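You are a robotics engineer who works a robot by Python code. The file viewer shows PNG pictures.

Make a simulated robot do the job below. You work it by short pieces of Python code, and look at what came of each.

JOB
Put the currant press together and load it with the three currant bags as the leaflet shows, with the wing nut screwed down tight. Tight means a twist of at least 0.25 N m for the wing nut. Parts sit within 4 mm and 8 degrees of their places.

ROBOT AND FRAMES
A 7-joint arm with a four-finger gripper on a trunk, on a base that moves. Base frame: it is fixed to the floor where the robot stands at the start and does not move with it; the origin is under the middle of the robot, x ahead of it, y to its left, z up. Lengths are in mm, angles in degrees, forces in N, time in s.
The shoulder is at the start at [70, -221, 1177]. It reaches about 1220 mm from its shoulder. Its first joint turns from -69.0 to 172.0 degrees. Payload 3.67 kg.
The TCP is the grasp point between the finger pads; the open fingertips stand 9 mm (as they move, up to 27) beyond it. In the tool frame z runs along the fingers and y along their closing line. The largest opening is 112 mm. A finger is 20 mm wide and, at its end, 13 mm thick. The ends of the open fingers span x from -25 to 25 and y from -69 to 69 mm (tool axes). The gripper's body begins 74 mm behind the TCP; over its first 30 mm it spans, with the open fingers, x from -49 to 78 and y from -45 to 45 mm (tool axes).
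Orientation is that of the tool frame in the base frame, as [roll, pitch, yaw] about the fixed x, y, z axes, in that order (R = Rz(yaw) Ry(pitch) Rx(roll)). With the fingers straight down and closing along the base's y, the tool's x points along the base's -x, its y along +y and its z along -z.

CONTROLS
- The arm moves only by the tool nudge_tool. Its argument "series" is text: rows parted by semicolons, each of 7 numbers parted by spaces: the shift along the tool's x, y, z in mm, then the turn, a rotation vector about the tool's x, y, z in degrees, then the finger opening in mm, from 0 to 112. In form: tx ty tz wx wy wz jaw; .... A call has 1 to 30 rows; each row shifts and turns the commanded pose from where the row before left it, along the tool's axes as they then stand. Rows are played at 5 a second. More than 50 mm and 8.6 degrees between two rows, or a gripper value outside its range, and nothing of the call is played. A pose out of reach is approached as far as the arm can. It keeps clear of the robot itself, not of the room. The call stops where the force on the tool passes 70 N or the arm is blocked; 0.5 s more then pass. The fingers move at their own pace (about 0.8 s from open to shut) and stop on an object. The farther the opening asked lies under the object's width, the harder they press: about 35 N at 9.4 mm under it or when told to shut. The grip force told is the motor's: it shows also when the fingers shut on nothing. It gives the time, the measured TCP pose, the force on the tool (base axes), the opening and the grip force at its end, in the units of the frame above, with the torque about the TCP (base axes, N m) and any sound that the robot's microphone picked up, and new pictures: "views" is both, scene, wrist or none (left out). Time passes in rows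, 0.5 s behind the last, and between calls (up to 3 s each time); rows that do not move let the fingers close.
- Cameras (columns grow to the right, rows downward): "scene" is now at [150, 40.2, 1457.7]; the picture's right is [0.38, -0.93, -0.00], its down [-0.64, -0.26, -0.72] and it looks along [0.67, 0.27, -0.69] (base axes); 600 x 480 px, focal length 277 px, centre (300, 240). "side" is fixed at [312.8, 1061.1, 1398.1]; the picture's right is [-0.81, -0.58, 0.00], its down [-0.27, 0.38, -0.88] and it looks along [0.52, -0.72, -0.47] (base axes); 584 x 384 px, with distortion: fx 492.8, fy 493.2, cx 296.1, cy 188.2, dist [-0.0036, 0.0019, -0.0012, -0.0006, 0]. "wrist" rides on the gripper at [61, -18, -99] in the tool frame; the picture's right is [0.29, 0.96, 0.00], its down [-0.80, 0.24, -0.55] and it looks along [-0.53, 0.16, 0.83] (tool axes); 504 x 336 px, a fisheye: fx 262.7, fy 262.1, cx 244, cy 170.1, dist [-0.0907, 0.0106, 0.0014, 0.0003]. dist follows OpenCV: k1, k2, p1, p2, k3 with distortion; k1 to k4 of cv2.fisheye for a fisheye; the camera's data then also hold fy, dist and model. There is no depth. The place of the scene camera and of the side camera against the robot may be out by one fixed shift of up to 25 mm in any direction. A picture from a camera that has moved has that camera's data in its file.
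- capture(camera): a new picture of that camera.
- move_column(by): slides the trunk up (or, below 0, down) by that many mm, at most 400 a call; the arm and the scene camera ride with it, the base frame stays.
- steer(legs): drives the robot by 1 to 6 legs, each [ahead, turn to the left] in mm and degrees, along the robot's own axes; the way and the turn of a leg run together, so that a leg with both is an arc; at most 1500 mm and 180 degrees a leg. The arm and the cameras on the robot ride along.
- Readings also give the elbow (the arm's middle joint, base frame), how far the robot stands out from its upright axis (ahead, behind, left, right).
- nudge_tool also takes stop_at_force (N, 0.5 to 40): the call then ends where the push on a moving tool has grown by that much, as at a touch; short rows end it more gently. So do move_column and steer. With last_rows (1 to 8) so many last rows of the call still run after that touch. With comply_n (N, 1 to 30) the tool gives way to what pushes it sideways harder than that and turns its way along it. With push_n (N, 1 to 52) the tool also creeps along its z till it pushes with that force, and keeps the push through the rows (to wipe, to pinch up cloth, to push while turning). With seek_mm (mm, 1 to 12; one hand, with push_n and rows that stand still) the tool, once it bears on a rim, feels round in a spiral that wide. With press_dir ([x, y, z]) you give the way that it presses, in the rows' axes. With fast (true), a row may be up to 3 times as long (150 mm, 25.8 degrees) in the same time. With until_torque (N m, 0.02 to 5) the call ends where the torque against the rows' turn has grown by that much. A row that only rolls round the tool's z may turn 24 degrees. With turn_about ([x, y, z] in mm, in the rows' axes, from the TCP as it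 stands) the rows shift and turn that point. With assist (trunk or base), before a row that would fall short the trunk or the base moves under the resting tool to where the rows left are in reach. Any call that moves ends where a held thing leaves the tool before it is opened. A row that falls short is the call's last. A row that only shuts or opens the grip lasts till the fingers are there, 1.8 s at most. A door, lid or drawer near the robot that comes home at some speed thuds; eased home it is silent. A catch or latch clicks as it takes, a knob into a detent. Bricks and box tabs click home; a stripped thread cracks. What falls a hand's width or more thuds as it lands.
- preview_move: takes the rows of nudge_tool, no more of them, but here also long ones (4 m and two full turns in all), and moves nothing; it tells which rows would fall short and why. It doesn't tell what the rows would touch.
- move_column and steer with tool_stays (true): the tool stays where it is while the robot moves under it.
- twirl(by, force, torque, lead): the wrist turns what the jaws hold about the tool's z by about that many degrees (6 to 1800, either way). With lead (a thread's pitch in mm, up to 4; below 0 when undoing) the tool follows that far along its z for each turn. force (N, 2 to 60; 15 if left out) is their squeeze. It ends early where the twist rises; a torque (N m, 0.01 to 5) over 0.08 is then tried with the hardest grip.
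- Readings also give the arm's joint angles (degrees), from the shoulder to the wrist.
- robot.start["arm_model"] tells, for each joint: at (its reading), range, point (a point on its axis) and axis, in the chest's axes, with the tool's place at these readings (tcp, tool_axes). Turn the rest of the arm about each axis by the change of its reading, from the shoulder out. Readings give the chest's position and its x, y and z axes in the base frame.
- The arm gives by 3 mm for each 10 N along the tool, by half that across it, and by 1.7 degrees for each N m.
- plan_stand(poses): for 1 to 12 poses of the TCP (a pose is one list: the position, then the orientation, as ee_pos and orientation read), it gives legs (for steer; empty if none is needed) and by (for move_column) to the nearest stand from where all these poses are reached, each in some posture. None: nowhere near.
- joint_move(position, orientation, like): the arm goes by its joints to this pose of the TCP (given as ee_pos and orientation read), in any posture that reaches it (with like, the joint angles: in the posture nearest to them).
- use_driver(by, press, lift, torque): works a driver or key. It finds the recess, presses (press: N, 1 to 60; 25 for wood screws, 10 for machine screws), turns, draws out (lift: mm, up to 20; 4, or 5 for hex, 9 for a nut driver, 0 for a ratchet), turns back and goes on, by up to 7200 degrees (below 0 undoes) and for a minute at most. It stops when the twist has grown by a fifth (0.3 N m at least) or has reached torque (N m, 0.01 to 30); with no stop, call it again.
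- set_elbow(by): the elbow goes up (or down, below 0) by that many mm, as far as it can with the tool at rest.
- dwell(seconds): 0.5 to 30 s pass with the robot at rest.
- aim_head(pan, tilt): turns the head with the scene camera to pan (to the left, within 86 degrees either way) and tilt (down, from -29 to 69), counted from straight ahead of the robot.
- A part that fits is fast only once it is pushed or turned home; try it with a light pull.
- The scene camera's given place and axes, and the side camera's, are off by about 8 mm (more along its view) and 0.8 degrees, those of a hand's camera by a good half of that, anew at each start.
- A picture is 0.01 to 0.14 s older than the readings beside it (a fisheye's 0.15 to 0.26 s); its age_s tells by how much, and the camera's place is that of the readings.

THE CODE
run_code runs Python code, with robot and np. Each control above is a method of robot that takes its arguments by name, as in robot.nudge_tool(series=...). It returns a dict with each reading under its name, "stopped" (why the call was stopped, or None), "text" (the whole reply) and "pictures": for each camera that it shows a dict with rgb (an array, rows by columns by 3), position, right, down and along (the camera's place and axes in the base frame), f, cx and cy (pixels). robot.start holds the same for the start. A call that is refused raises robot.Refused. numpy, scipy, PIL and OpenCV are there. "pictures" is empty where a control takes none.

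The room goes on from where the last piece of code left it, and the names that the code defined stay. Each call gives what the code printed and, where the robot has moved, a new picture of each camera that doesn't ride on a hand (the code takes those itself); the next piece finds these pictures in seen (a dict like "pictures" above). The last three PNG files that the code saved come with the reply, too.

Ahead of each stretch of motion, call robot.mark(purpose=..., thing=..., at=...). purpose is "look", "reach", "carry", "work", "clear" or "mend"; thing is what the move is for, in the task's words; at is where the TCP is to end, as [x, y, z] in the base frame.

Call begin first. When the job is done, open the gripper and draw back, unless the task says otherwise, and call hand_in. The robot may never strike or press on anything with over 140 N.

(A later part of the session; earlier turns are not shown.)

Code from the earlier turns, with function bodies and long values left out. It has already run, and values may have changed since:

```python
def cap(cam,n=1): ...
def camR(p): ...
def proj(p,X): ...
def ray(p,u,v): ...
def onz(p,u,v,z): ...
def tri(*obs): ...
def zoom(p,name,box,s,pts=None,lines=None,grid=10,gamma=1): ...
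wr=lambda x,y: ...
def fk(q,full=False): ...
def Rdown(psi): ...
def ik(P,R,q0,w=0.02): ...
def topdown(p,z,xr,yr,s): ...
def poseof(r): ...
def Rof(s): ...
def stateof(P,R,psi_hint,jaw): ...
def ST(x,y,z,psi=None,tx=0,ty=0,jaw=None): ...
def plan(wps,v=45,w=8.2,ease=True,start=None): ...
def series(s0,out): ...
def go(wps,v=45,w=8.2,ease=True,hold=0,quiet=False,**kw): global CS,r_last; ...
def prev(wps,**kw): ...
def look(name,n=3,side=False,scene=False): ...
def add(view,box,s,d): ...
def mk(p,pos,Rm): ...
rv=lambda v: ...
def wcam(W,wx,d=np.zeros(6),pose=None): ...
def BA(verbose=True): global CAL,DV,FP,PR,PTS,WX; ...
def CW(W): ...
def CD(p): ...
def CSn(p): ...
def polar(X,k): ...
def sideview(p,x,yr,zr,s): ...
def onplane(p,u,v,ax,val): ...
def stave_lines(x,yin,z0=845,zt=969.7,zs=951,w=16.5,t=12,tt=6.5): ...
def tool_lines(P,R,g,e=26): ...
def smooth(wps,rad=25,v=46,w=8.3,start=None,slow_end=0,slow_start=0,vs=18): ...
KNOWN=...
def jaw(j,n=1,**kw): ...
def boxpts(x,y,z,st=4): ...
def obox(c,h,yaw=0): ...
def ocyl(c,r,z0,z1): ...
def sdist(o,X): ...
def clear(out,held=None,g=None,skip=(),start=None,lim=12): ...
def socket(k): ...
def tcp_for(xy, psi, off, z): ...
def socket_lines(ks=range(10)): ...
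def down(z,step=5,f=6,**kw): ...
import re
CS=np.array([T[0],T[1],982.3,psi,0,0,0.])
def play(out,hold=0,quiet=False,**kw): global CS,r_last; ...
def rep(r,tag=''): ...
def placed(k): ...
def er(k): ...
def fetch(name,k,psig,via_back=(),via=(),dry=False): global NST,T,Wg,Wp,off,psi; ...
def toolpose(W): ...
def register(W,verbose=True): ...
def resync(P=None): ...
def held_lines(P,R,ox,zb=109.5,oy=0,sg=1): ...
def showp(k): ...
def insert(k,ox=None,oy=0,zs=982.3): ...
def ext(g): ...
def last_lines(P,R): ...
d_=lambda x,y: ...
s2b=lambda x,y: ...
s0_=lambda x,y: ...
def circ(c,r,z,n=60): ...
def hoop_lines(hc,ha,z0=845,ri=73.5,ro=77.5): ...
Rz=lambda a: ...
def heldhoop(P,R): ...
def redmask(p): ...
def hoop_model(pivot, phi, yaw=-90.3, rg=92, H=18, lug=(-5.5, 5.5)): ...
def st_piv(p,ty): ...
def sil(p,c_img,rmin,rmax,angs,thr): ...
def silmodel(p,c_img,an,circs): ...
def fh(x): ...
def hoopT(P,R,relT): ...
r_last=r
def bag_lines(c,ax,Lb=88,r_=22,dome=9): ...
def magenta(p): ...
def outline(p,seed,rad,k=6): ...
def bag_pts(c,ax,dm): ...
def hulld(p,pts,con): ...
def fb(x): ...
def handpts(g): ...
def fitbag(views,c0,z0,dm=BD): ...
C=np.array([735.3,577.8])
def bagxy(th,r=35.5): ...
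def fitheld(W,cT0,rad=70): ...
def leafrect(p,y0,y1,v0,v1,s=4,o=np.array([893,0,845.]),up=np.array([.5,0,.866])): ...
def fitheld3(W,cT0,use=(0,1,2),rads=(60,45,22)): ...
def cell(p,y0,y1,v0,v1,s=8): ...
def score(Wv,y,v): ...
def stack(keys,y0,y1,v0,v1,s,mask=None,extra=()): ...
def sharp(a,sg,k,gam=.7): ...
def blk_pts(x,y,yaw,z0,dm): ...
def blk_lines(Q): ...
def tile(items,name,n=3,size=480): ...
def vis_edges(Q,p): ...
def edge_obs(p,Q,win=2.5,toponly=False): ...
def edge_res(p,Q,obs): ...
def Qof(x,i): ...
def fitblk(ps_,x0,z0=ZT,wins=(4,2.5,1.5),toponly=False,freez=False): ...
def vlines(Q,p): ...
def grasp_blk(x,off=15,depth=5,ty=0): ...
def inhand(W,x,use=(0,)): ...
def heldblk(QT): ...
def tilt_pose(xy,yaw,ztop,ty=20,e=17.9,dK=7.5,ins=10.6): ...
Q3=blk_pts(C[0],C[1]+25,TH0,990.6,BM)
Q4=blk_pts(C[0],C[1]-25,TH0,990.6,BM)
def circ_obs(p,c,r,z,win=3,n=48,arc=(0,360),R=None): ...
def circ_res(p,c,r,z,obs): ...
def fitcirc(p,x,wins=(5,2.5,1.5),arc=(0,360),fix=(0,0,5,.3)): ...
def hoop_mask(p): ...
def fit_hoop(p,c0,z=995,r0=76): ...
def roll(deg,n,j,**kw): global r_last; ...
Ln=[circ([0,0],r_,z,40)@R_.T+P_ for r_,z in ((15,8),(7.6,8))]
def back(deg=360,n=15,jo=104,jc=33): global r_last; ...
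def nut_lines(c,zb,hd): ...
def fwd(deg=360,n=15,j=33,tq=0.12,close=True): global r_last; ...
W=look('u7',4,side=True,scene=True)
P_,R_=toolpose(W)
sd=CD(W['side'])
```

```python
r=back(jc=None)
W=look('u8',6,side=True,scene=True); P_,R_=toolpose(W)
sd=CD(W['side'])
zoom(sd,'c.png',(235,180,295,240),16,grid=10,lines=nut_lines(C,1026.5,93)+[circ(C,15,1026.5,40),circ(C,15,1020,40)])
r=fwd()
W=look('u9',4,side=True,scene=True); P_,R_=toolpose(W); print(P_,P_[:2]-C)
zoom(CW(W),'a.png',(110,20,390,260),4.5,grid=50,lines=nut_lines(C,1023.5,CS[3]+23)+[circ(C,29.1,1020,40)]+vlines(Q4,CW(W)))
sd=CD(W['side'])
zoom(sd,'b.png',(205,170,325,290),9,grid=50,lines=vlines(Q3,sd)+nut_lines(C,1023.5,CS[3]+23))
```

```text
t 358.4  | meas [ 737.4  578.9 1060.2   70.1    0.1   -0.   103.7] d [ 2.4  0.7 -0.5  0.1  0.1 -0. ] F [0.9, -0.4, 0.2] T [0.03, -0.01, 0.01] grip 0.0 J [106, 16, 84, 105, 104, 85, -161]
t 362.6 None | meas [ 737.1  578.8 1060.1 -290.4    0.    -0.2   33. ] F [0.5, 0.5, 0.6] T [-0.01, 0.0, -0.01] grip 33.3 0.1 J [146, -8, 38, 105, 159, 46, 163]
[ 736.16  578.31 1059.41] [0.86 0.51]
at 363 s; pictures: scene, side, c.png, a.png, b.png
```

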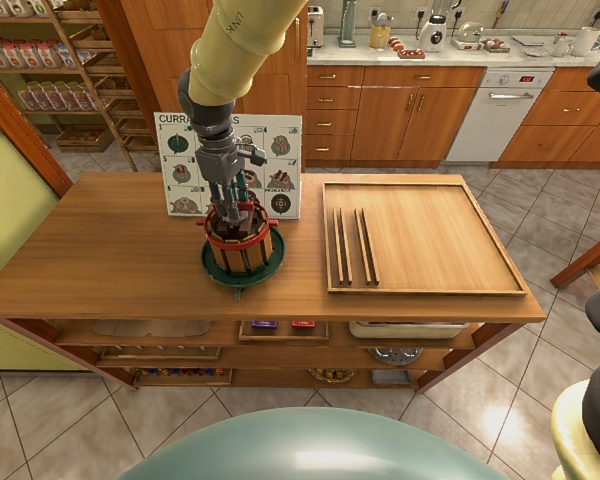

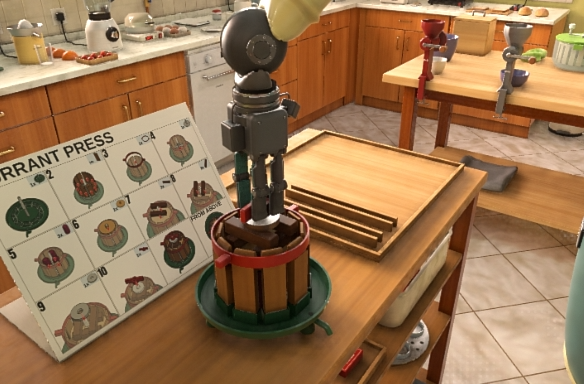

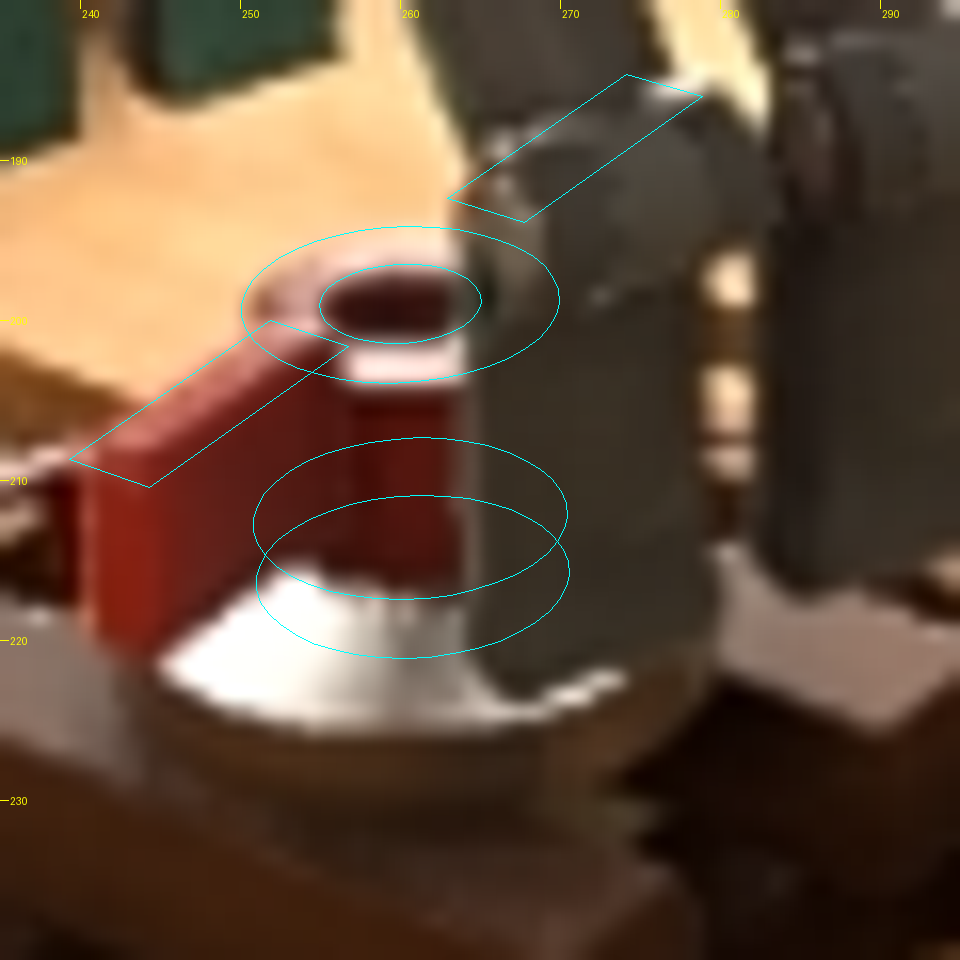

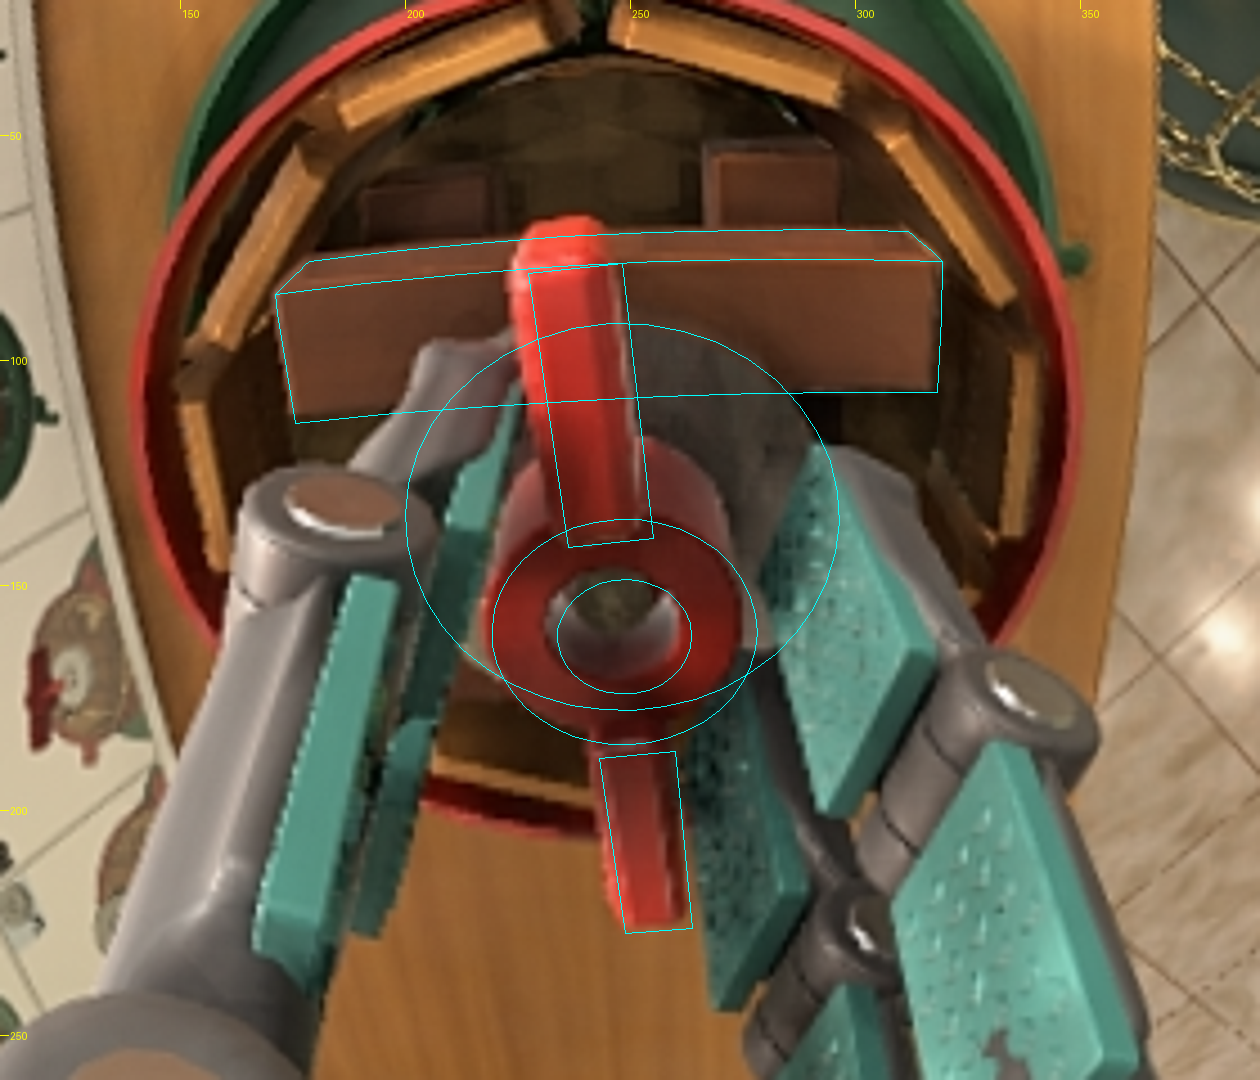

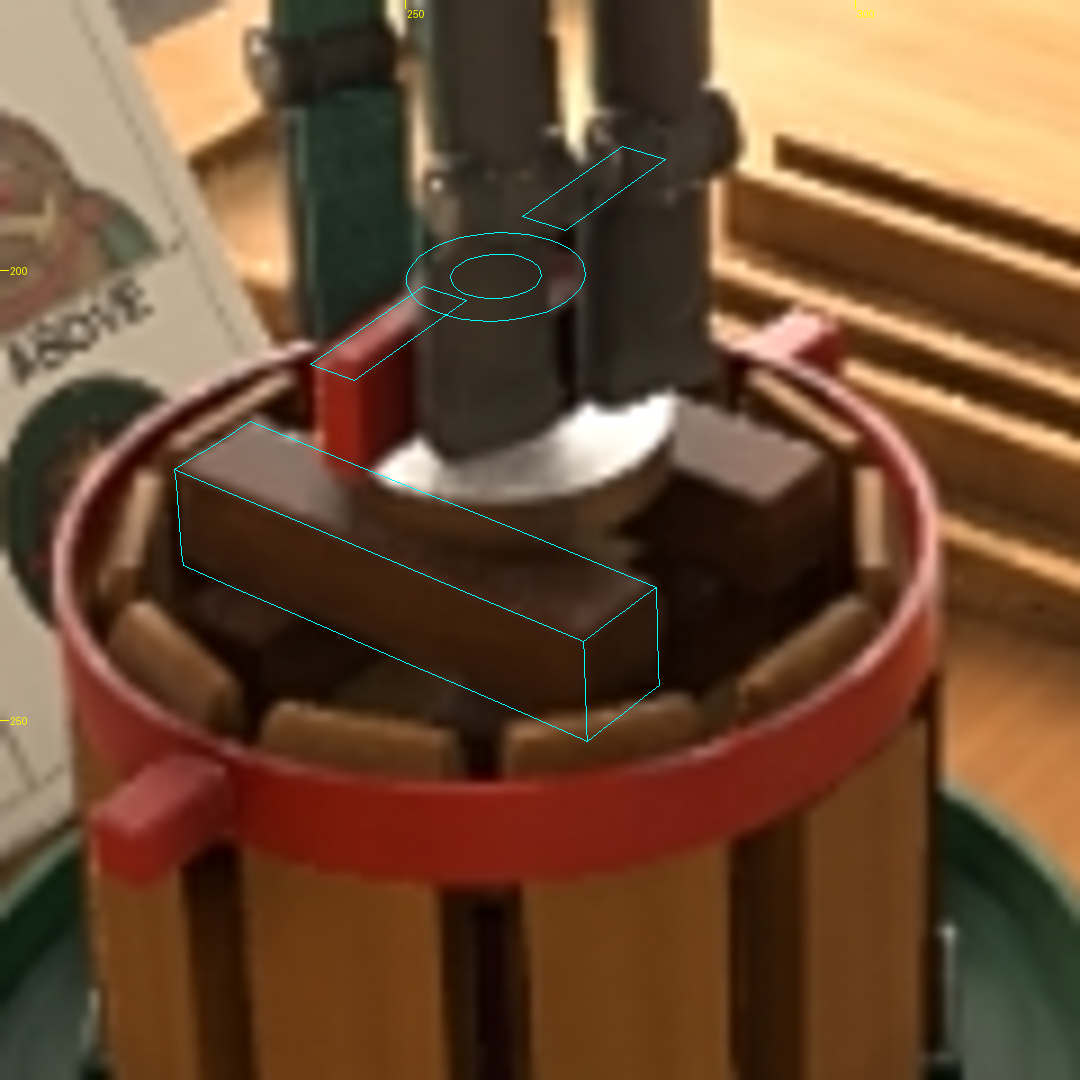

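```python
r=back(jc=None)
W=look('u10',8,side=True,scene=True); P_,R_=toolpose(W)
sd=CD(W['side'])
zoom(sd,'a.png',(235,180,295,240),16,grid=10,lines=[circ(C,14.7,z,40) for z in (1020,1047)]+[circ(C,29.1,1020,40)])
zoom(sd,'b.png',(235,180,295,240),16,grid=10)
sc=CSn(W['scene'])
zoom(sc,'c.png',(210,185,260,235),18,grid=10,lines=[circ(C,14.7,z,40) for z in (1020,1047)]+[circ(C,29.1,1020,40)])
```

```text
t 367.4  | meas [ 737.7  579.3 1060.2   70.3    0.    -0.1  103.3] d [ 2.7  1.1 -0.5  0.3  0.  -0.1] F [0.4, 0.8, -0.6] T [0.0, -0.02, -0.01] grip 0.2 J [105, 16, 85, 105, 104, 85, -161]
at 367 s; pictures: scene, side, a.png, b.png, c.png
```

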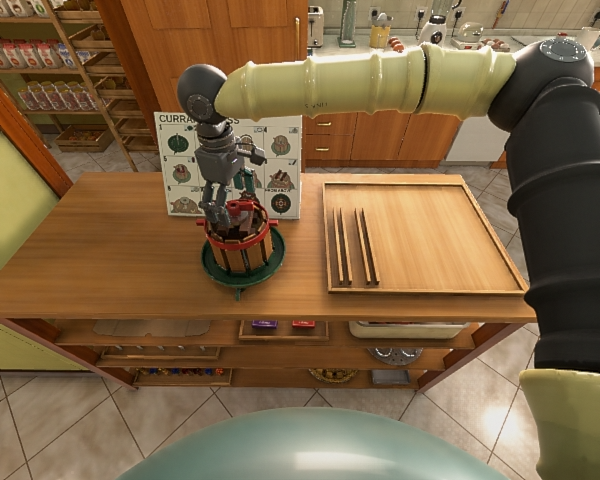

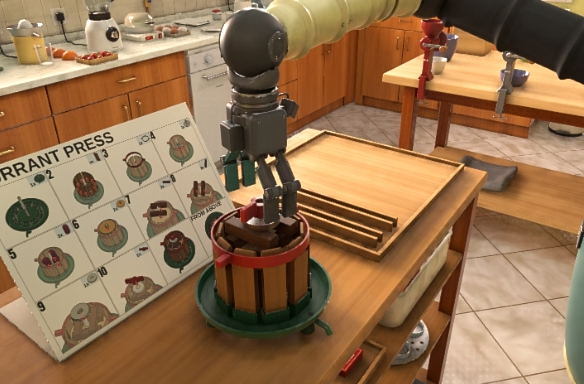

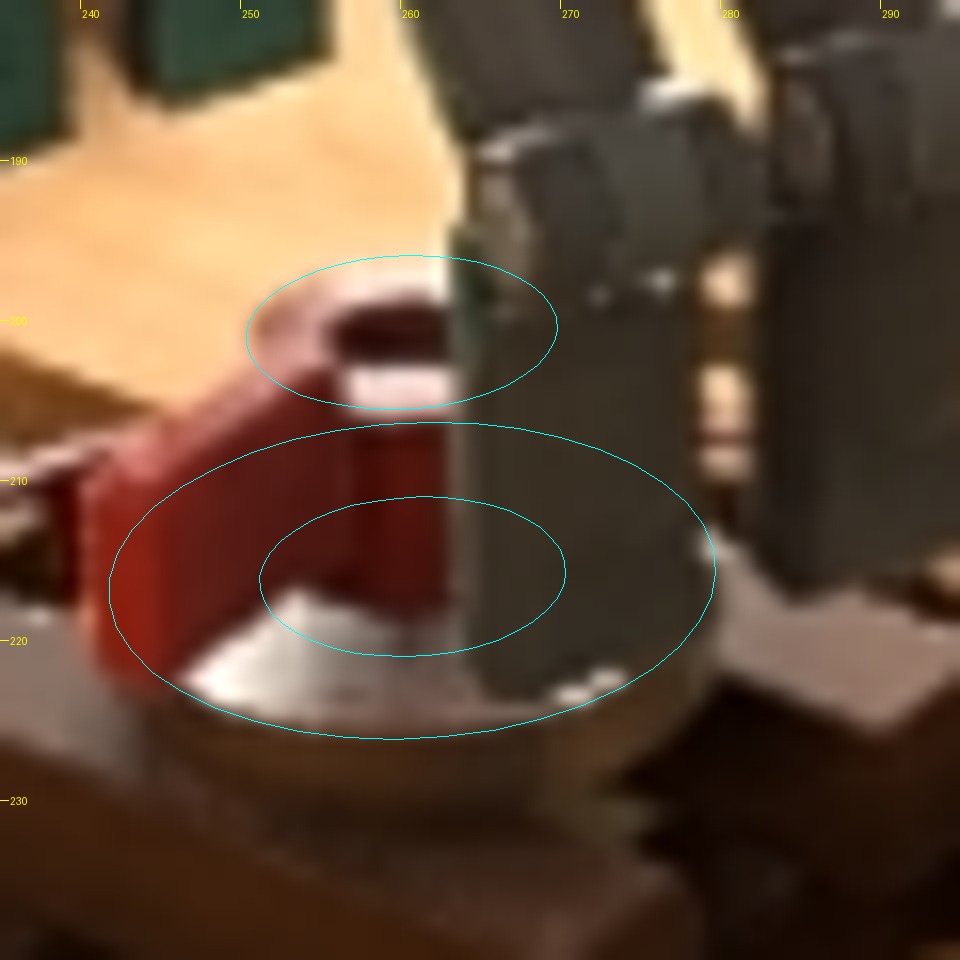

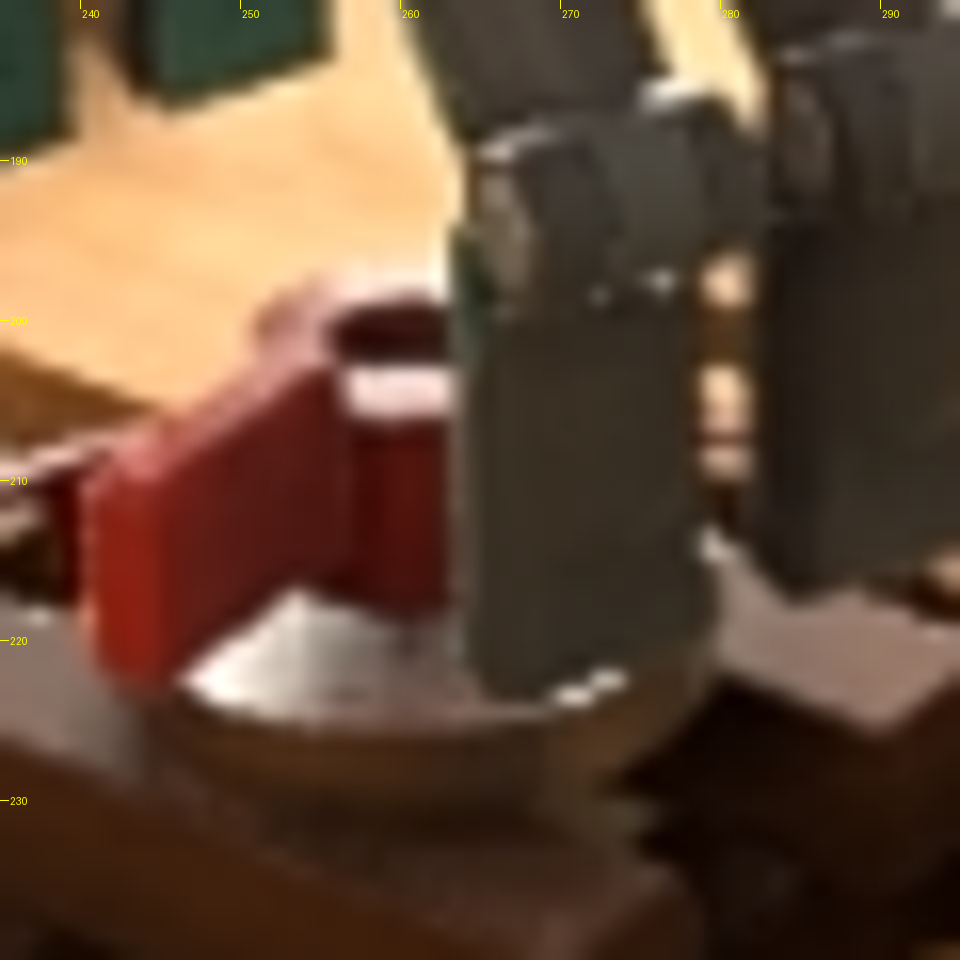

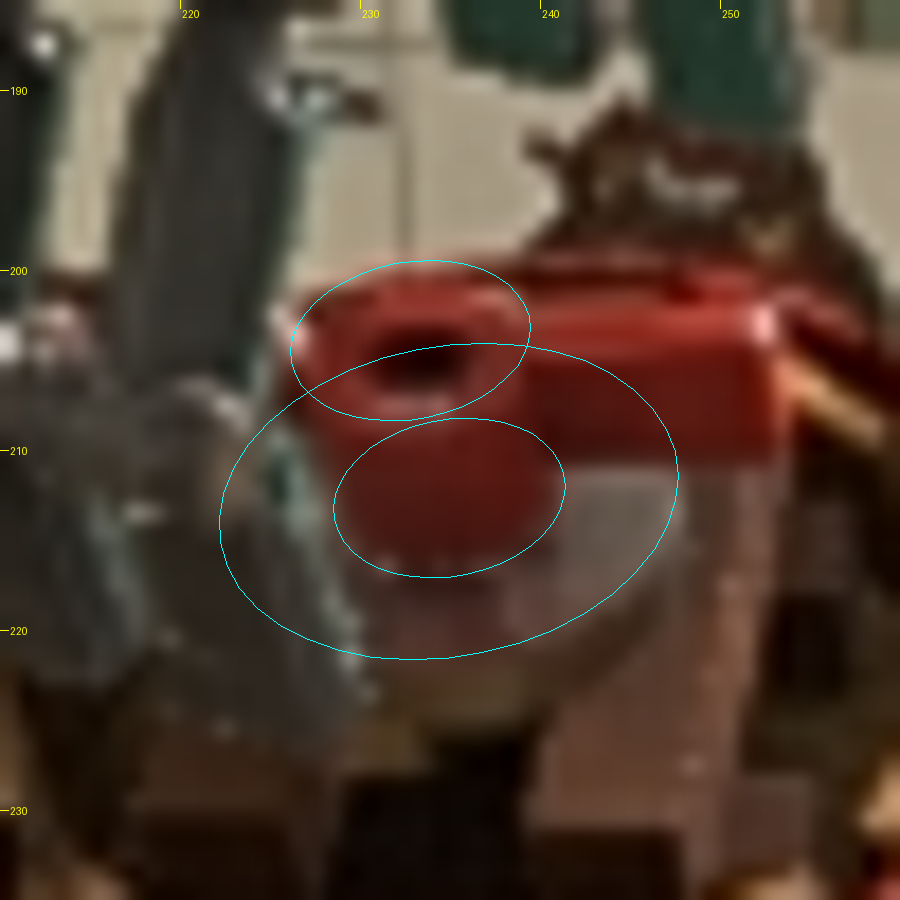

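```python
def fwdl(steps,j=33,tq=0.1,close=True):
    global r_last
    rows=(['0 0 0 0 0 0 %d'%j] if close else [])+['0 0 0 0 0 %.3f %d'%(d,j) for d in steps]
    r=robot.nudge_tool(series='; '.join(rows),until_torque=tq); r_last=r
    P,R=poseof(r); hint=CS[3]-sum(steps)
    if r['stopped']:
        mm=re.search(r'row (\d+)',r['stopped']); hint=CS[3]-sum(steps[:max(0,int(mm.group(1))-close-1)]) if mm else CS[3]-sum(steps)/2
    m=stateof(P,R,hint,j); CS[3]=m[3] if r['stopped'] else hint; CS[6]=j
    print('t',r['time_s'],r['stopped'],'| meas',m.round(1),'F',r['wrist_force'],'T',r['torque'],'grip',r['grip_width'],r['grip_force'],'J',np.round(r['joint angles']).astype(int).tolist())
    extra=[l for l in r['text'].split('\n') if l.split(':')[0] not in KNOWN and not l.startswith(('stopped','mean force'))]
    if extra: print('  >>',extra)
    return r
r=fwdl([24]*10+[18,14,12,12]+[8]*8)
W=look('u11',4,side=True,scene=True); P_,R_=toolpose(W); print(P_,P_[:2]-C)
zoom(CW(W),'a.png',(110,20,390,260),4.5,grid=50,lines=nut_lines(C,1020.5,CS[3]+23)+[circ(C,29.1,1020,40)]+vlines(Q4,CW(W)))
sd=CD(W['side'])
zoom(sd,'b.png',(205,170,325,290),9,grid=50,lines=vlines(Q3,sd)+nut_lines(C,1020.5,CS[3]+23))
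```

```text
t 373.0 None | meas [ 735.7  578.1 1058.8 -289.9   -0.2   -0.    33. ] F [-0.5, 0.1, -0.6] T [0.03, 0.01, 0.0] grip 33.7 0.4 J [146, -7, 39, 105, 157, 46, 165]
[ 735.65  577.98 1058.38] [0.35 0.18]
at 373 s; pictures: scene, side, a.png, b.png
```

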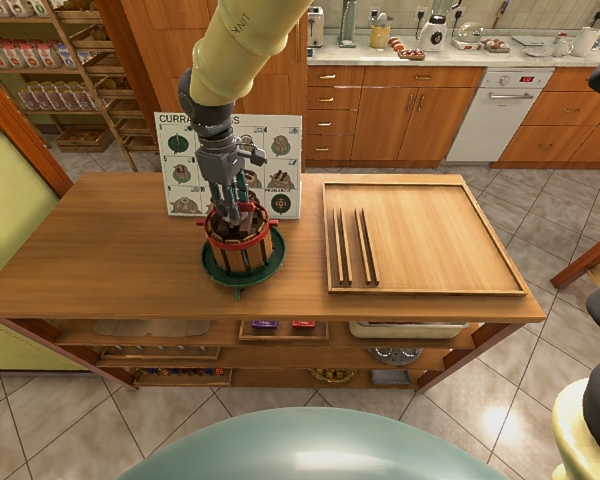

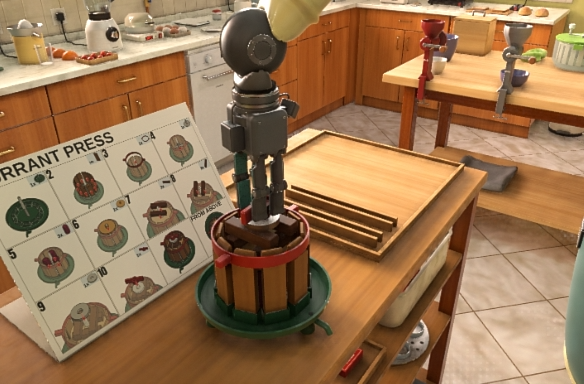

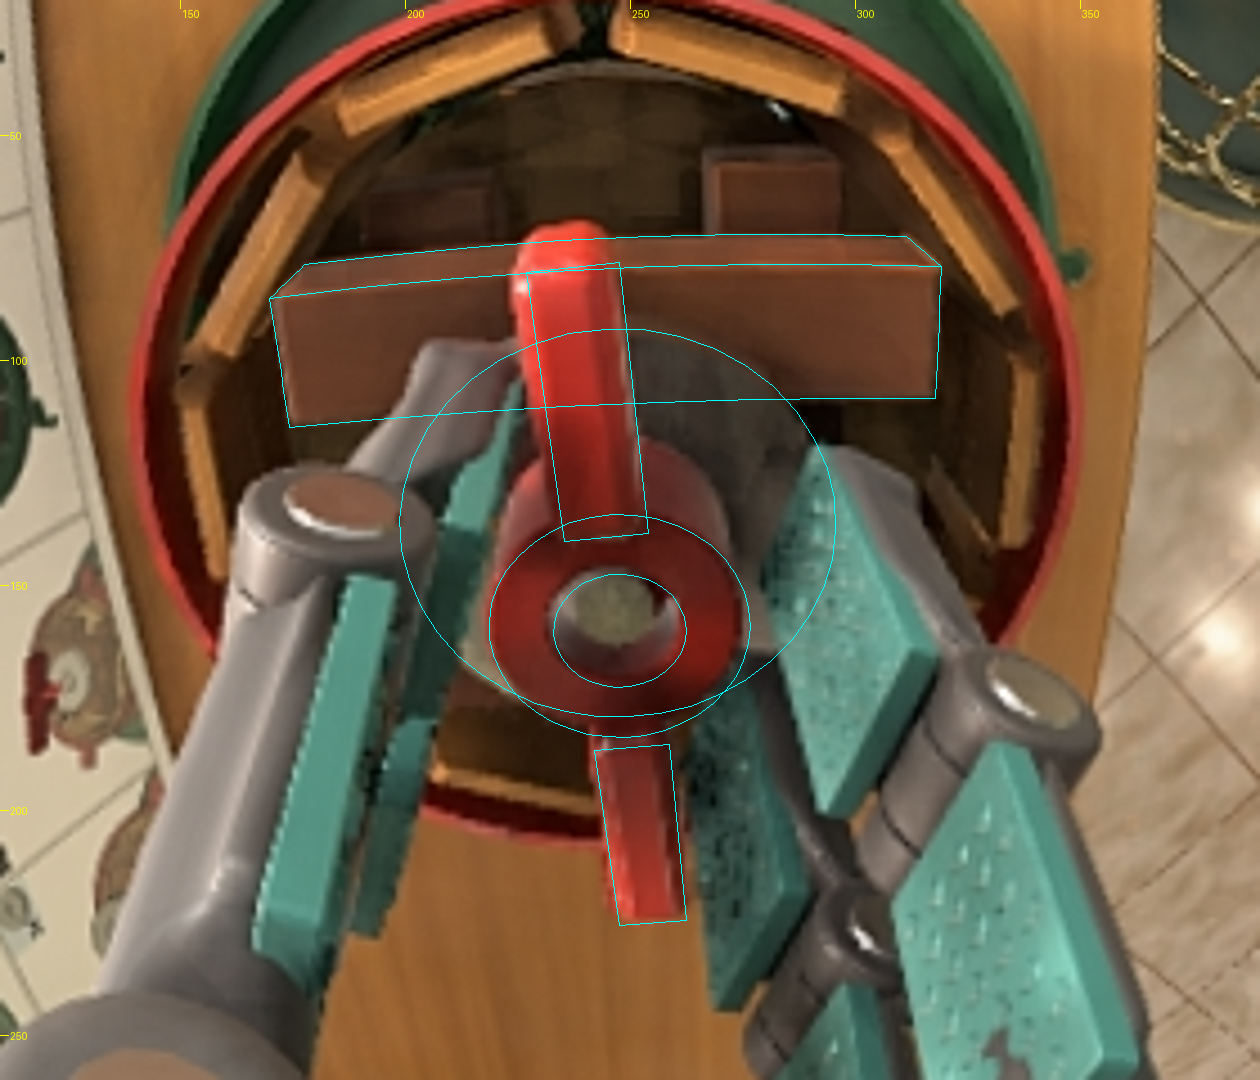

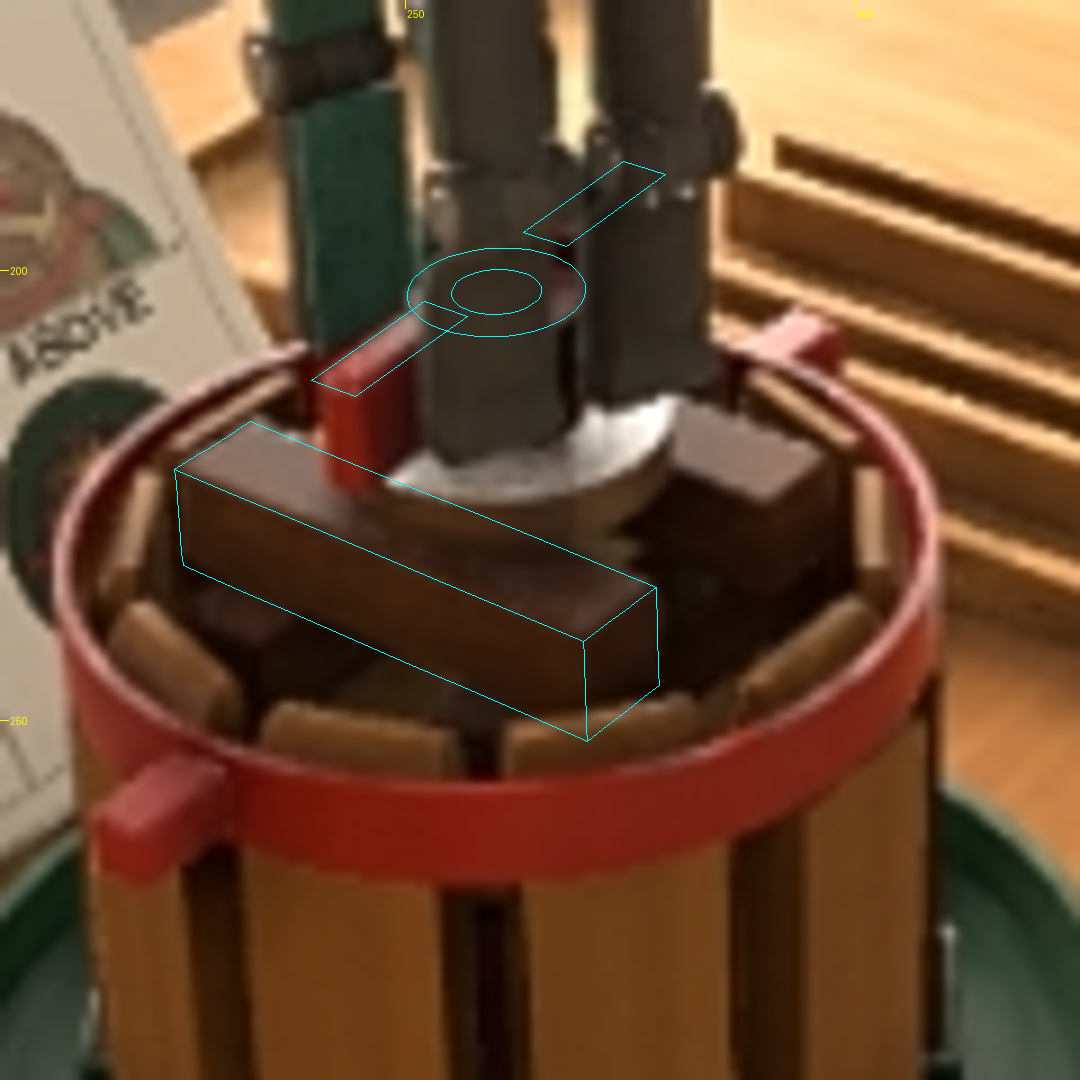

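```python
r=back(jc=None)
W=look('u12',8,side=True,scene=True)
zoom(CD(W['side']),'c.png',(235,180,295,240),16,grid=10,lines=[circ(C,14.7,1020.5,40)])
r=fwdl([6]*29,tq=0.1)
W=look('u13',4,side=True,scene=True); P_,R_=toolpose(W); print(P_,P_[:2]-C)
zoom(CW(W),'a.png',(110,20,390,260),4.5,grid=50,lines=nut_lines(C,1020.5,CS[3]+24)+[circ(C,29.1,1020,40)]+vlines(Q4,CW(W))+vlines(Q3,CW(W)))
sd=CD(W['side'])
zoom(sd,'b.png',(205,170,325,290),9,grid=50,lines=vlines(Q3,sd)+nut_lines(C,1020.5,CS[3]+24))
```

```text
t 377.4  | meas [ 735.5  577.8 1059.1   70.1   -0.2   -0.   104.1] d [ 0.5 -0.4 -1.6  0.1 -0.2 -0. ] F [-0.3, 0.0, 0.6] T [-0.01, 0.0, 0.03] grip 0.0 J [105, 16, 85, 105, 104, 86, -160]
t 379.9 stopped in row 8: the torque grew by the amount asked; the commanded pose is now the measured one | meas [ 736.   577.6 1059.2   35.2    0.    -0.2   33. ] F [0.4, -0.4, -0.5] T [-0.01, -0.01, 0.01] grip 33.2 0.1 J [107, 16, 83, 105, 105, 83, -126]
[ 735.99  577.91 1059.42] [0.69 0.11]
at 380 s; pictures: scene, side, c.png, a.png, b.png
```

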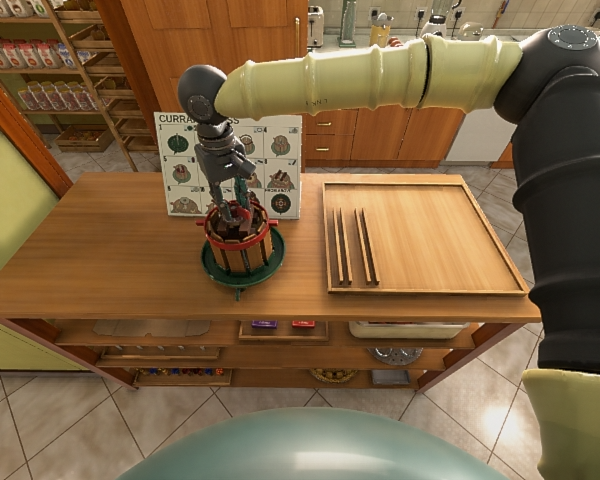

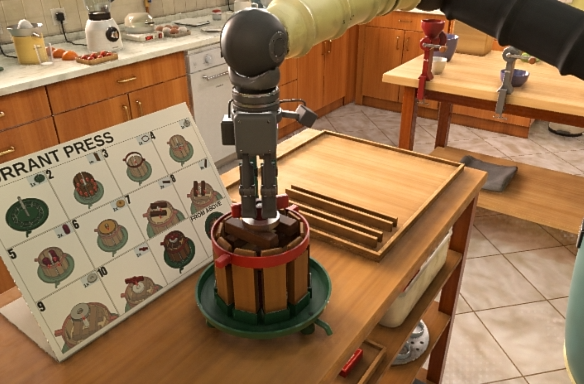

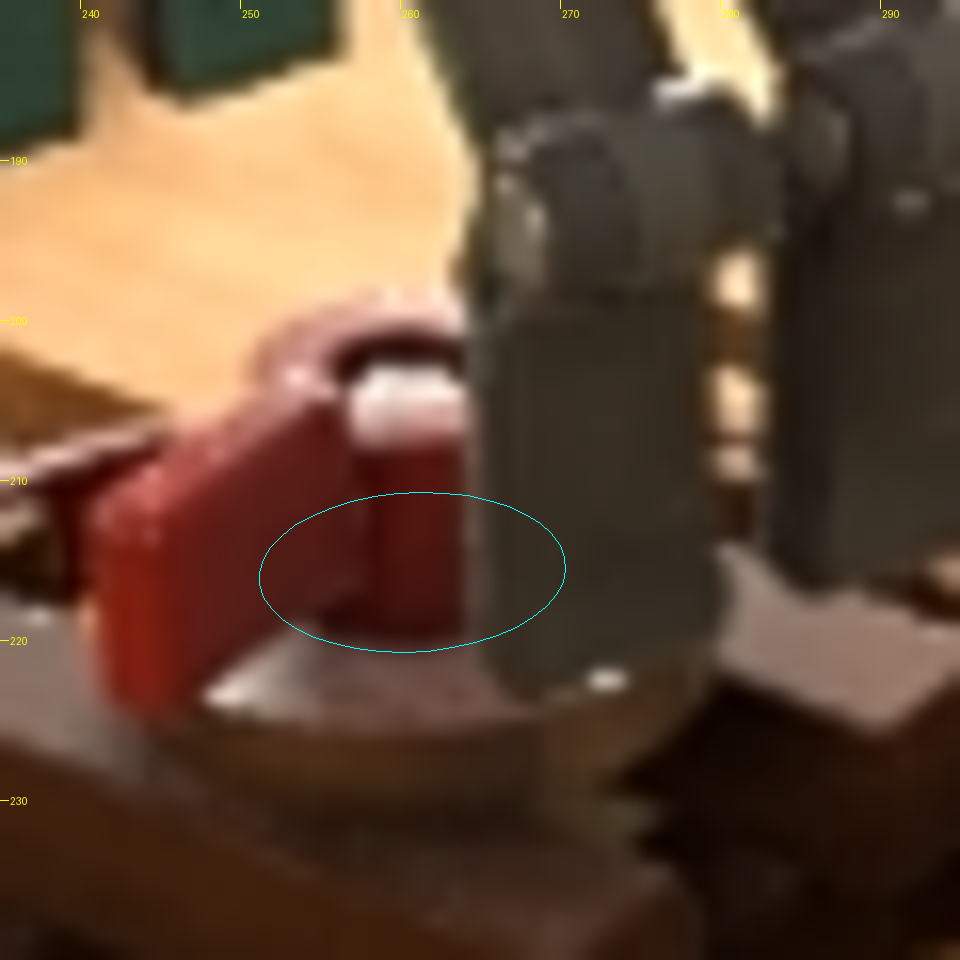

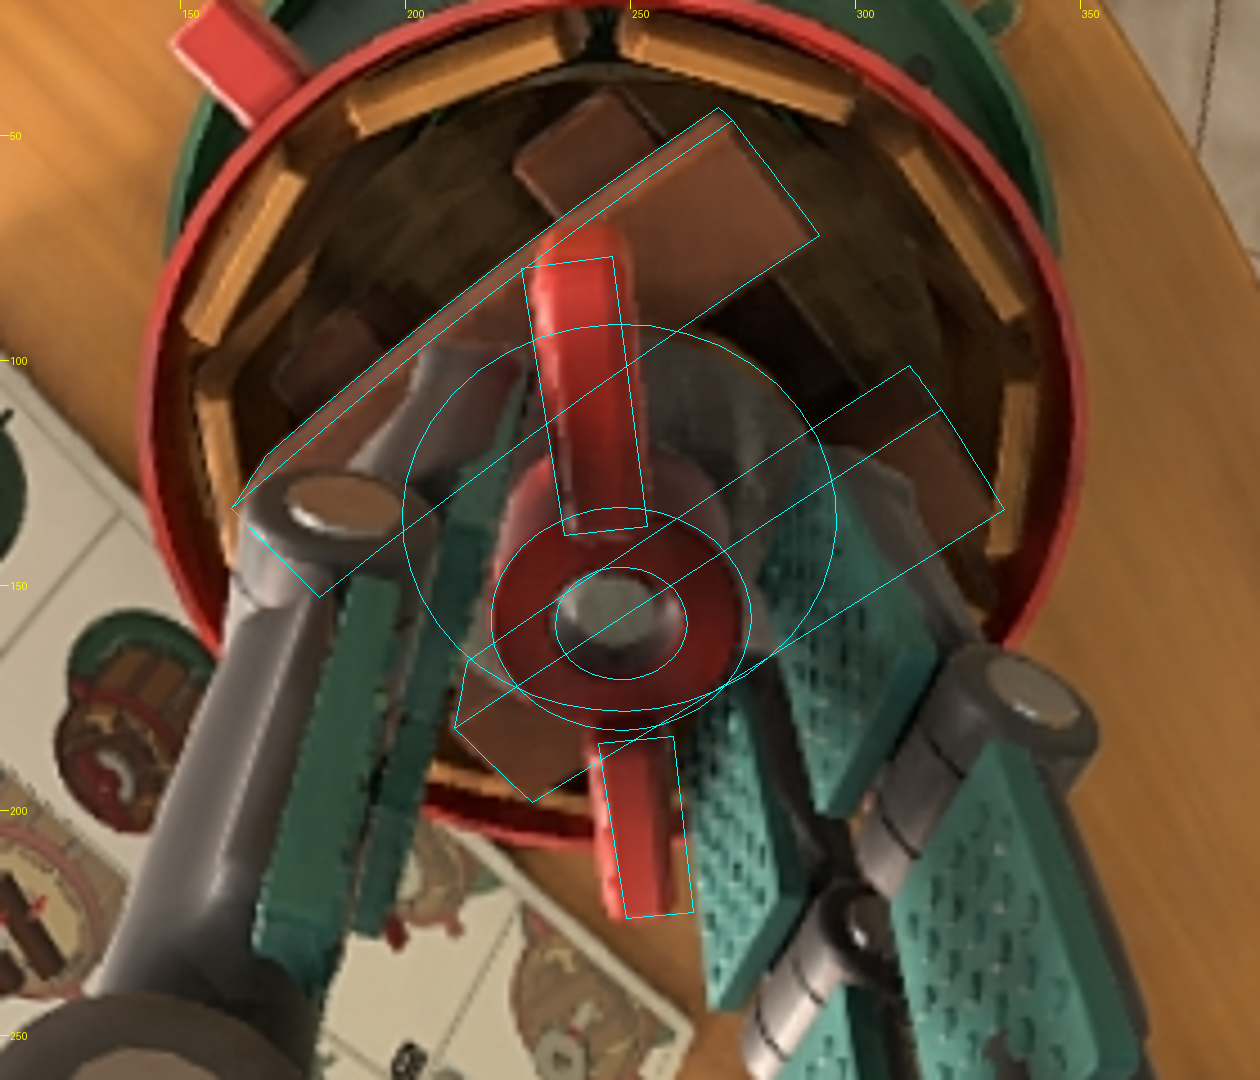

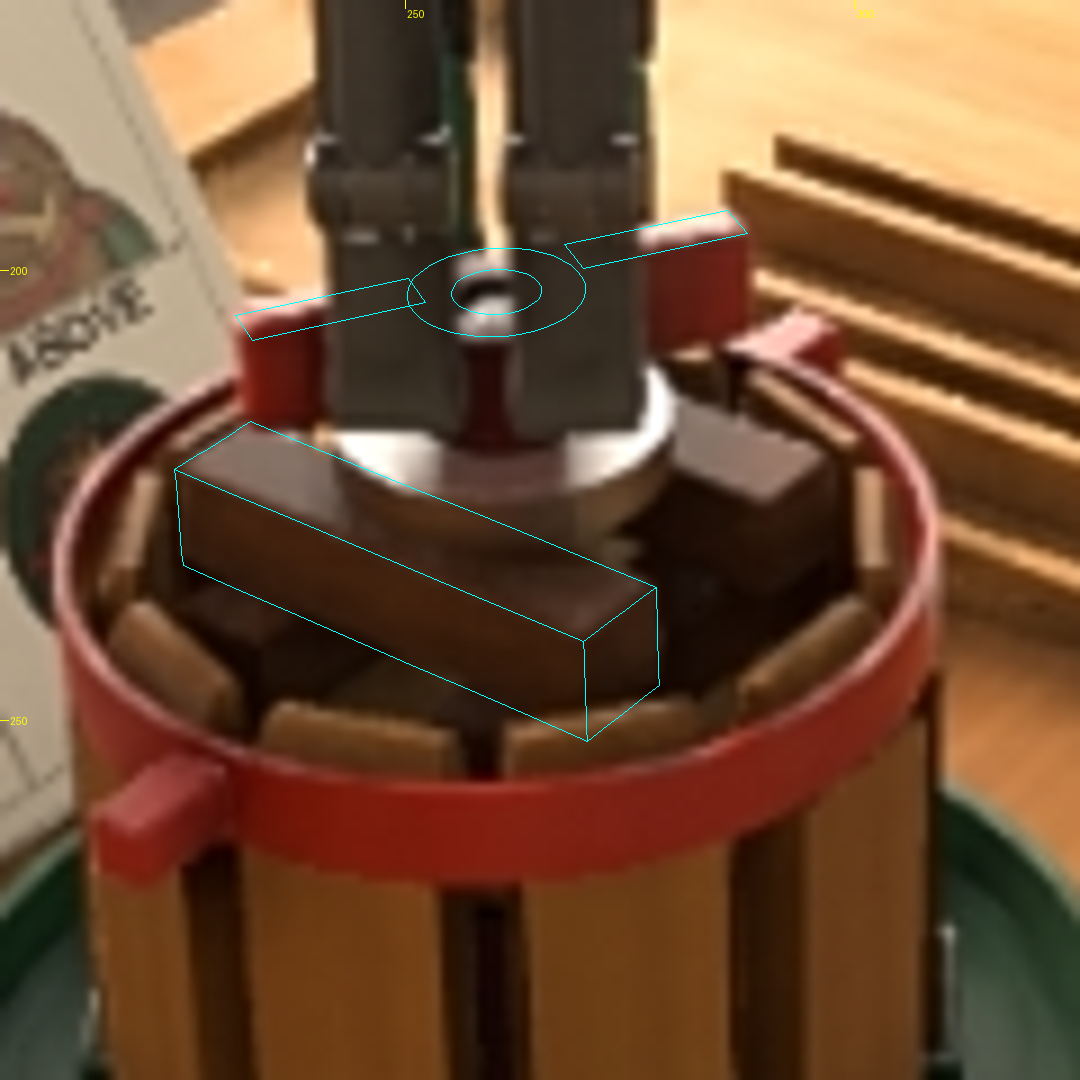

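```python
robot.mark(purpose='work',thing='wing nut',at=[735,578,1059])
r=fwdl([2.5]*30,tq=0.35,close=False)
W=look('u14',4,side=True,scene=True); P_,R_=toolpose(W); print(P_,P_[:2]-C)
zoom(CW(W),'a.png',(110,20,390,260),4.5,grid=50,lines=nut_lines(C,1020.5,CS[3]+24)+[circ(C,29.1,1020,40)]+vlines(Q4,CW(W))+vlines(Q3,CW(W)))
sd=CD(W['side'])
zoom(sd,'b.png',(205,170,325,290),9,grid=50,lines=vlines(Q3,sd)+nut_lines(C,1020.5,CS[3]+24))
```

```text
t 386.4 stopped in row 20: the torque grew by the amount asked; the commanded pose is now the measured one | meas [ 735.8  578.  1059.2  -11.    -0.1   -0.5   33. ] F [0.3, 1.1, 0.2] T [0.02, -0.01, 0.05] grip 33.2 1.2 J [111, 15, 78, 105, 108, 80, -81]
[ 735.27  578.47 1059.18] [-0.03  0.67]
at 386 s; pictures: scene, side, a.png, b.png
```

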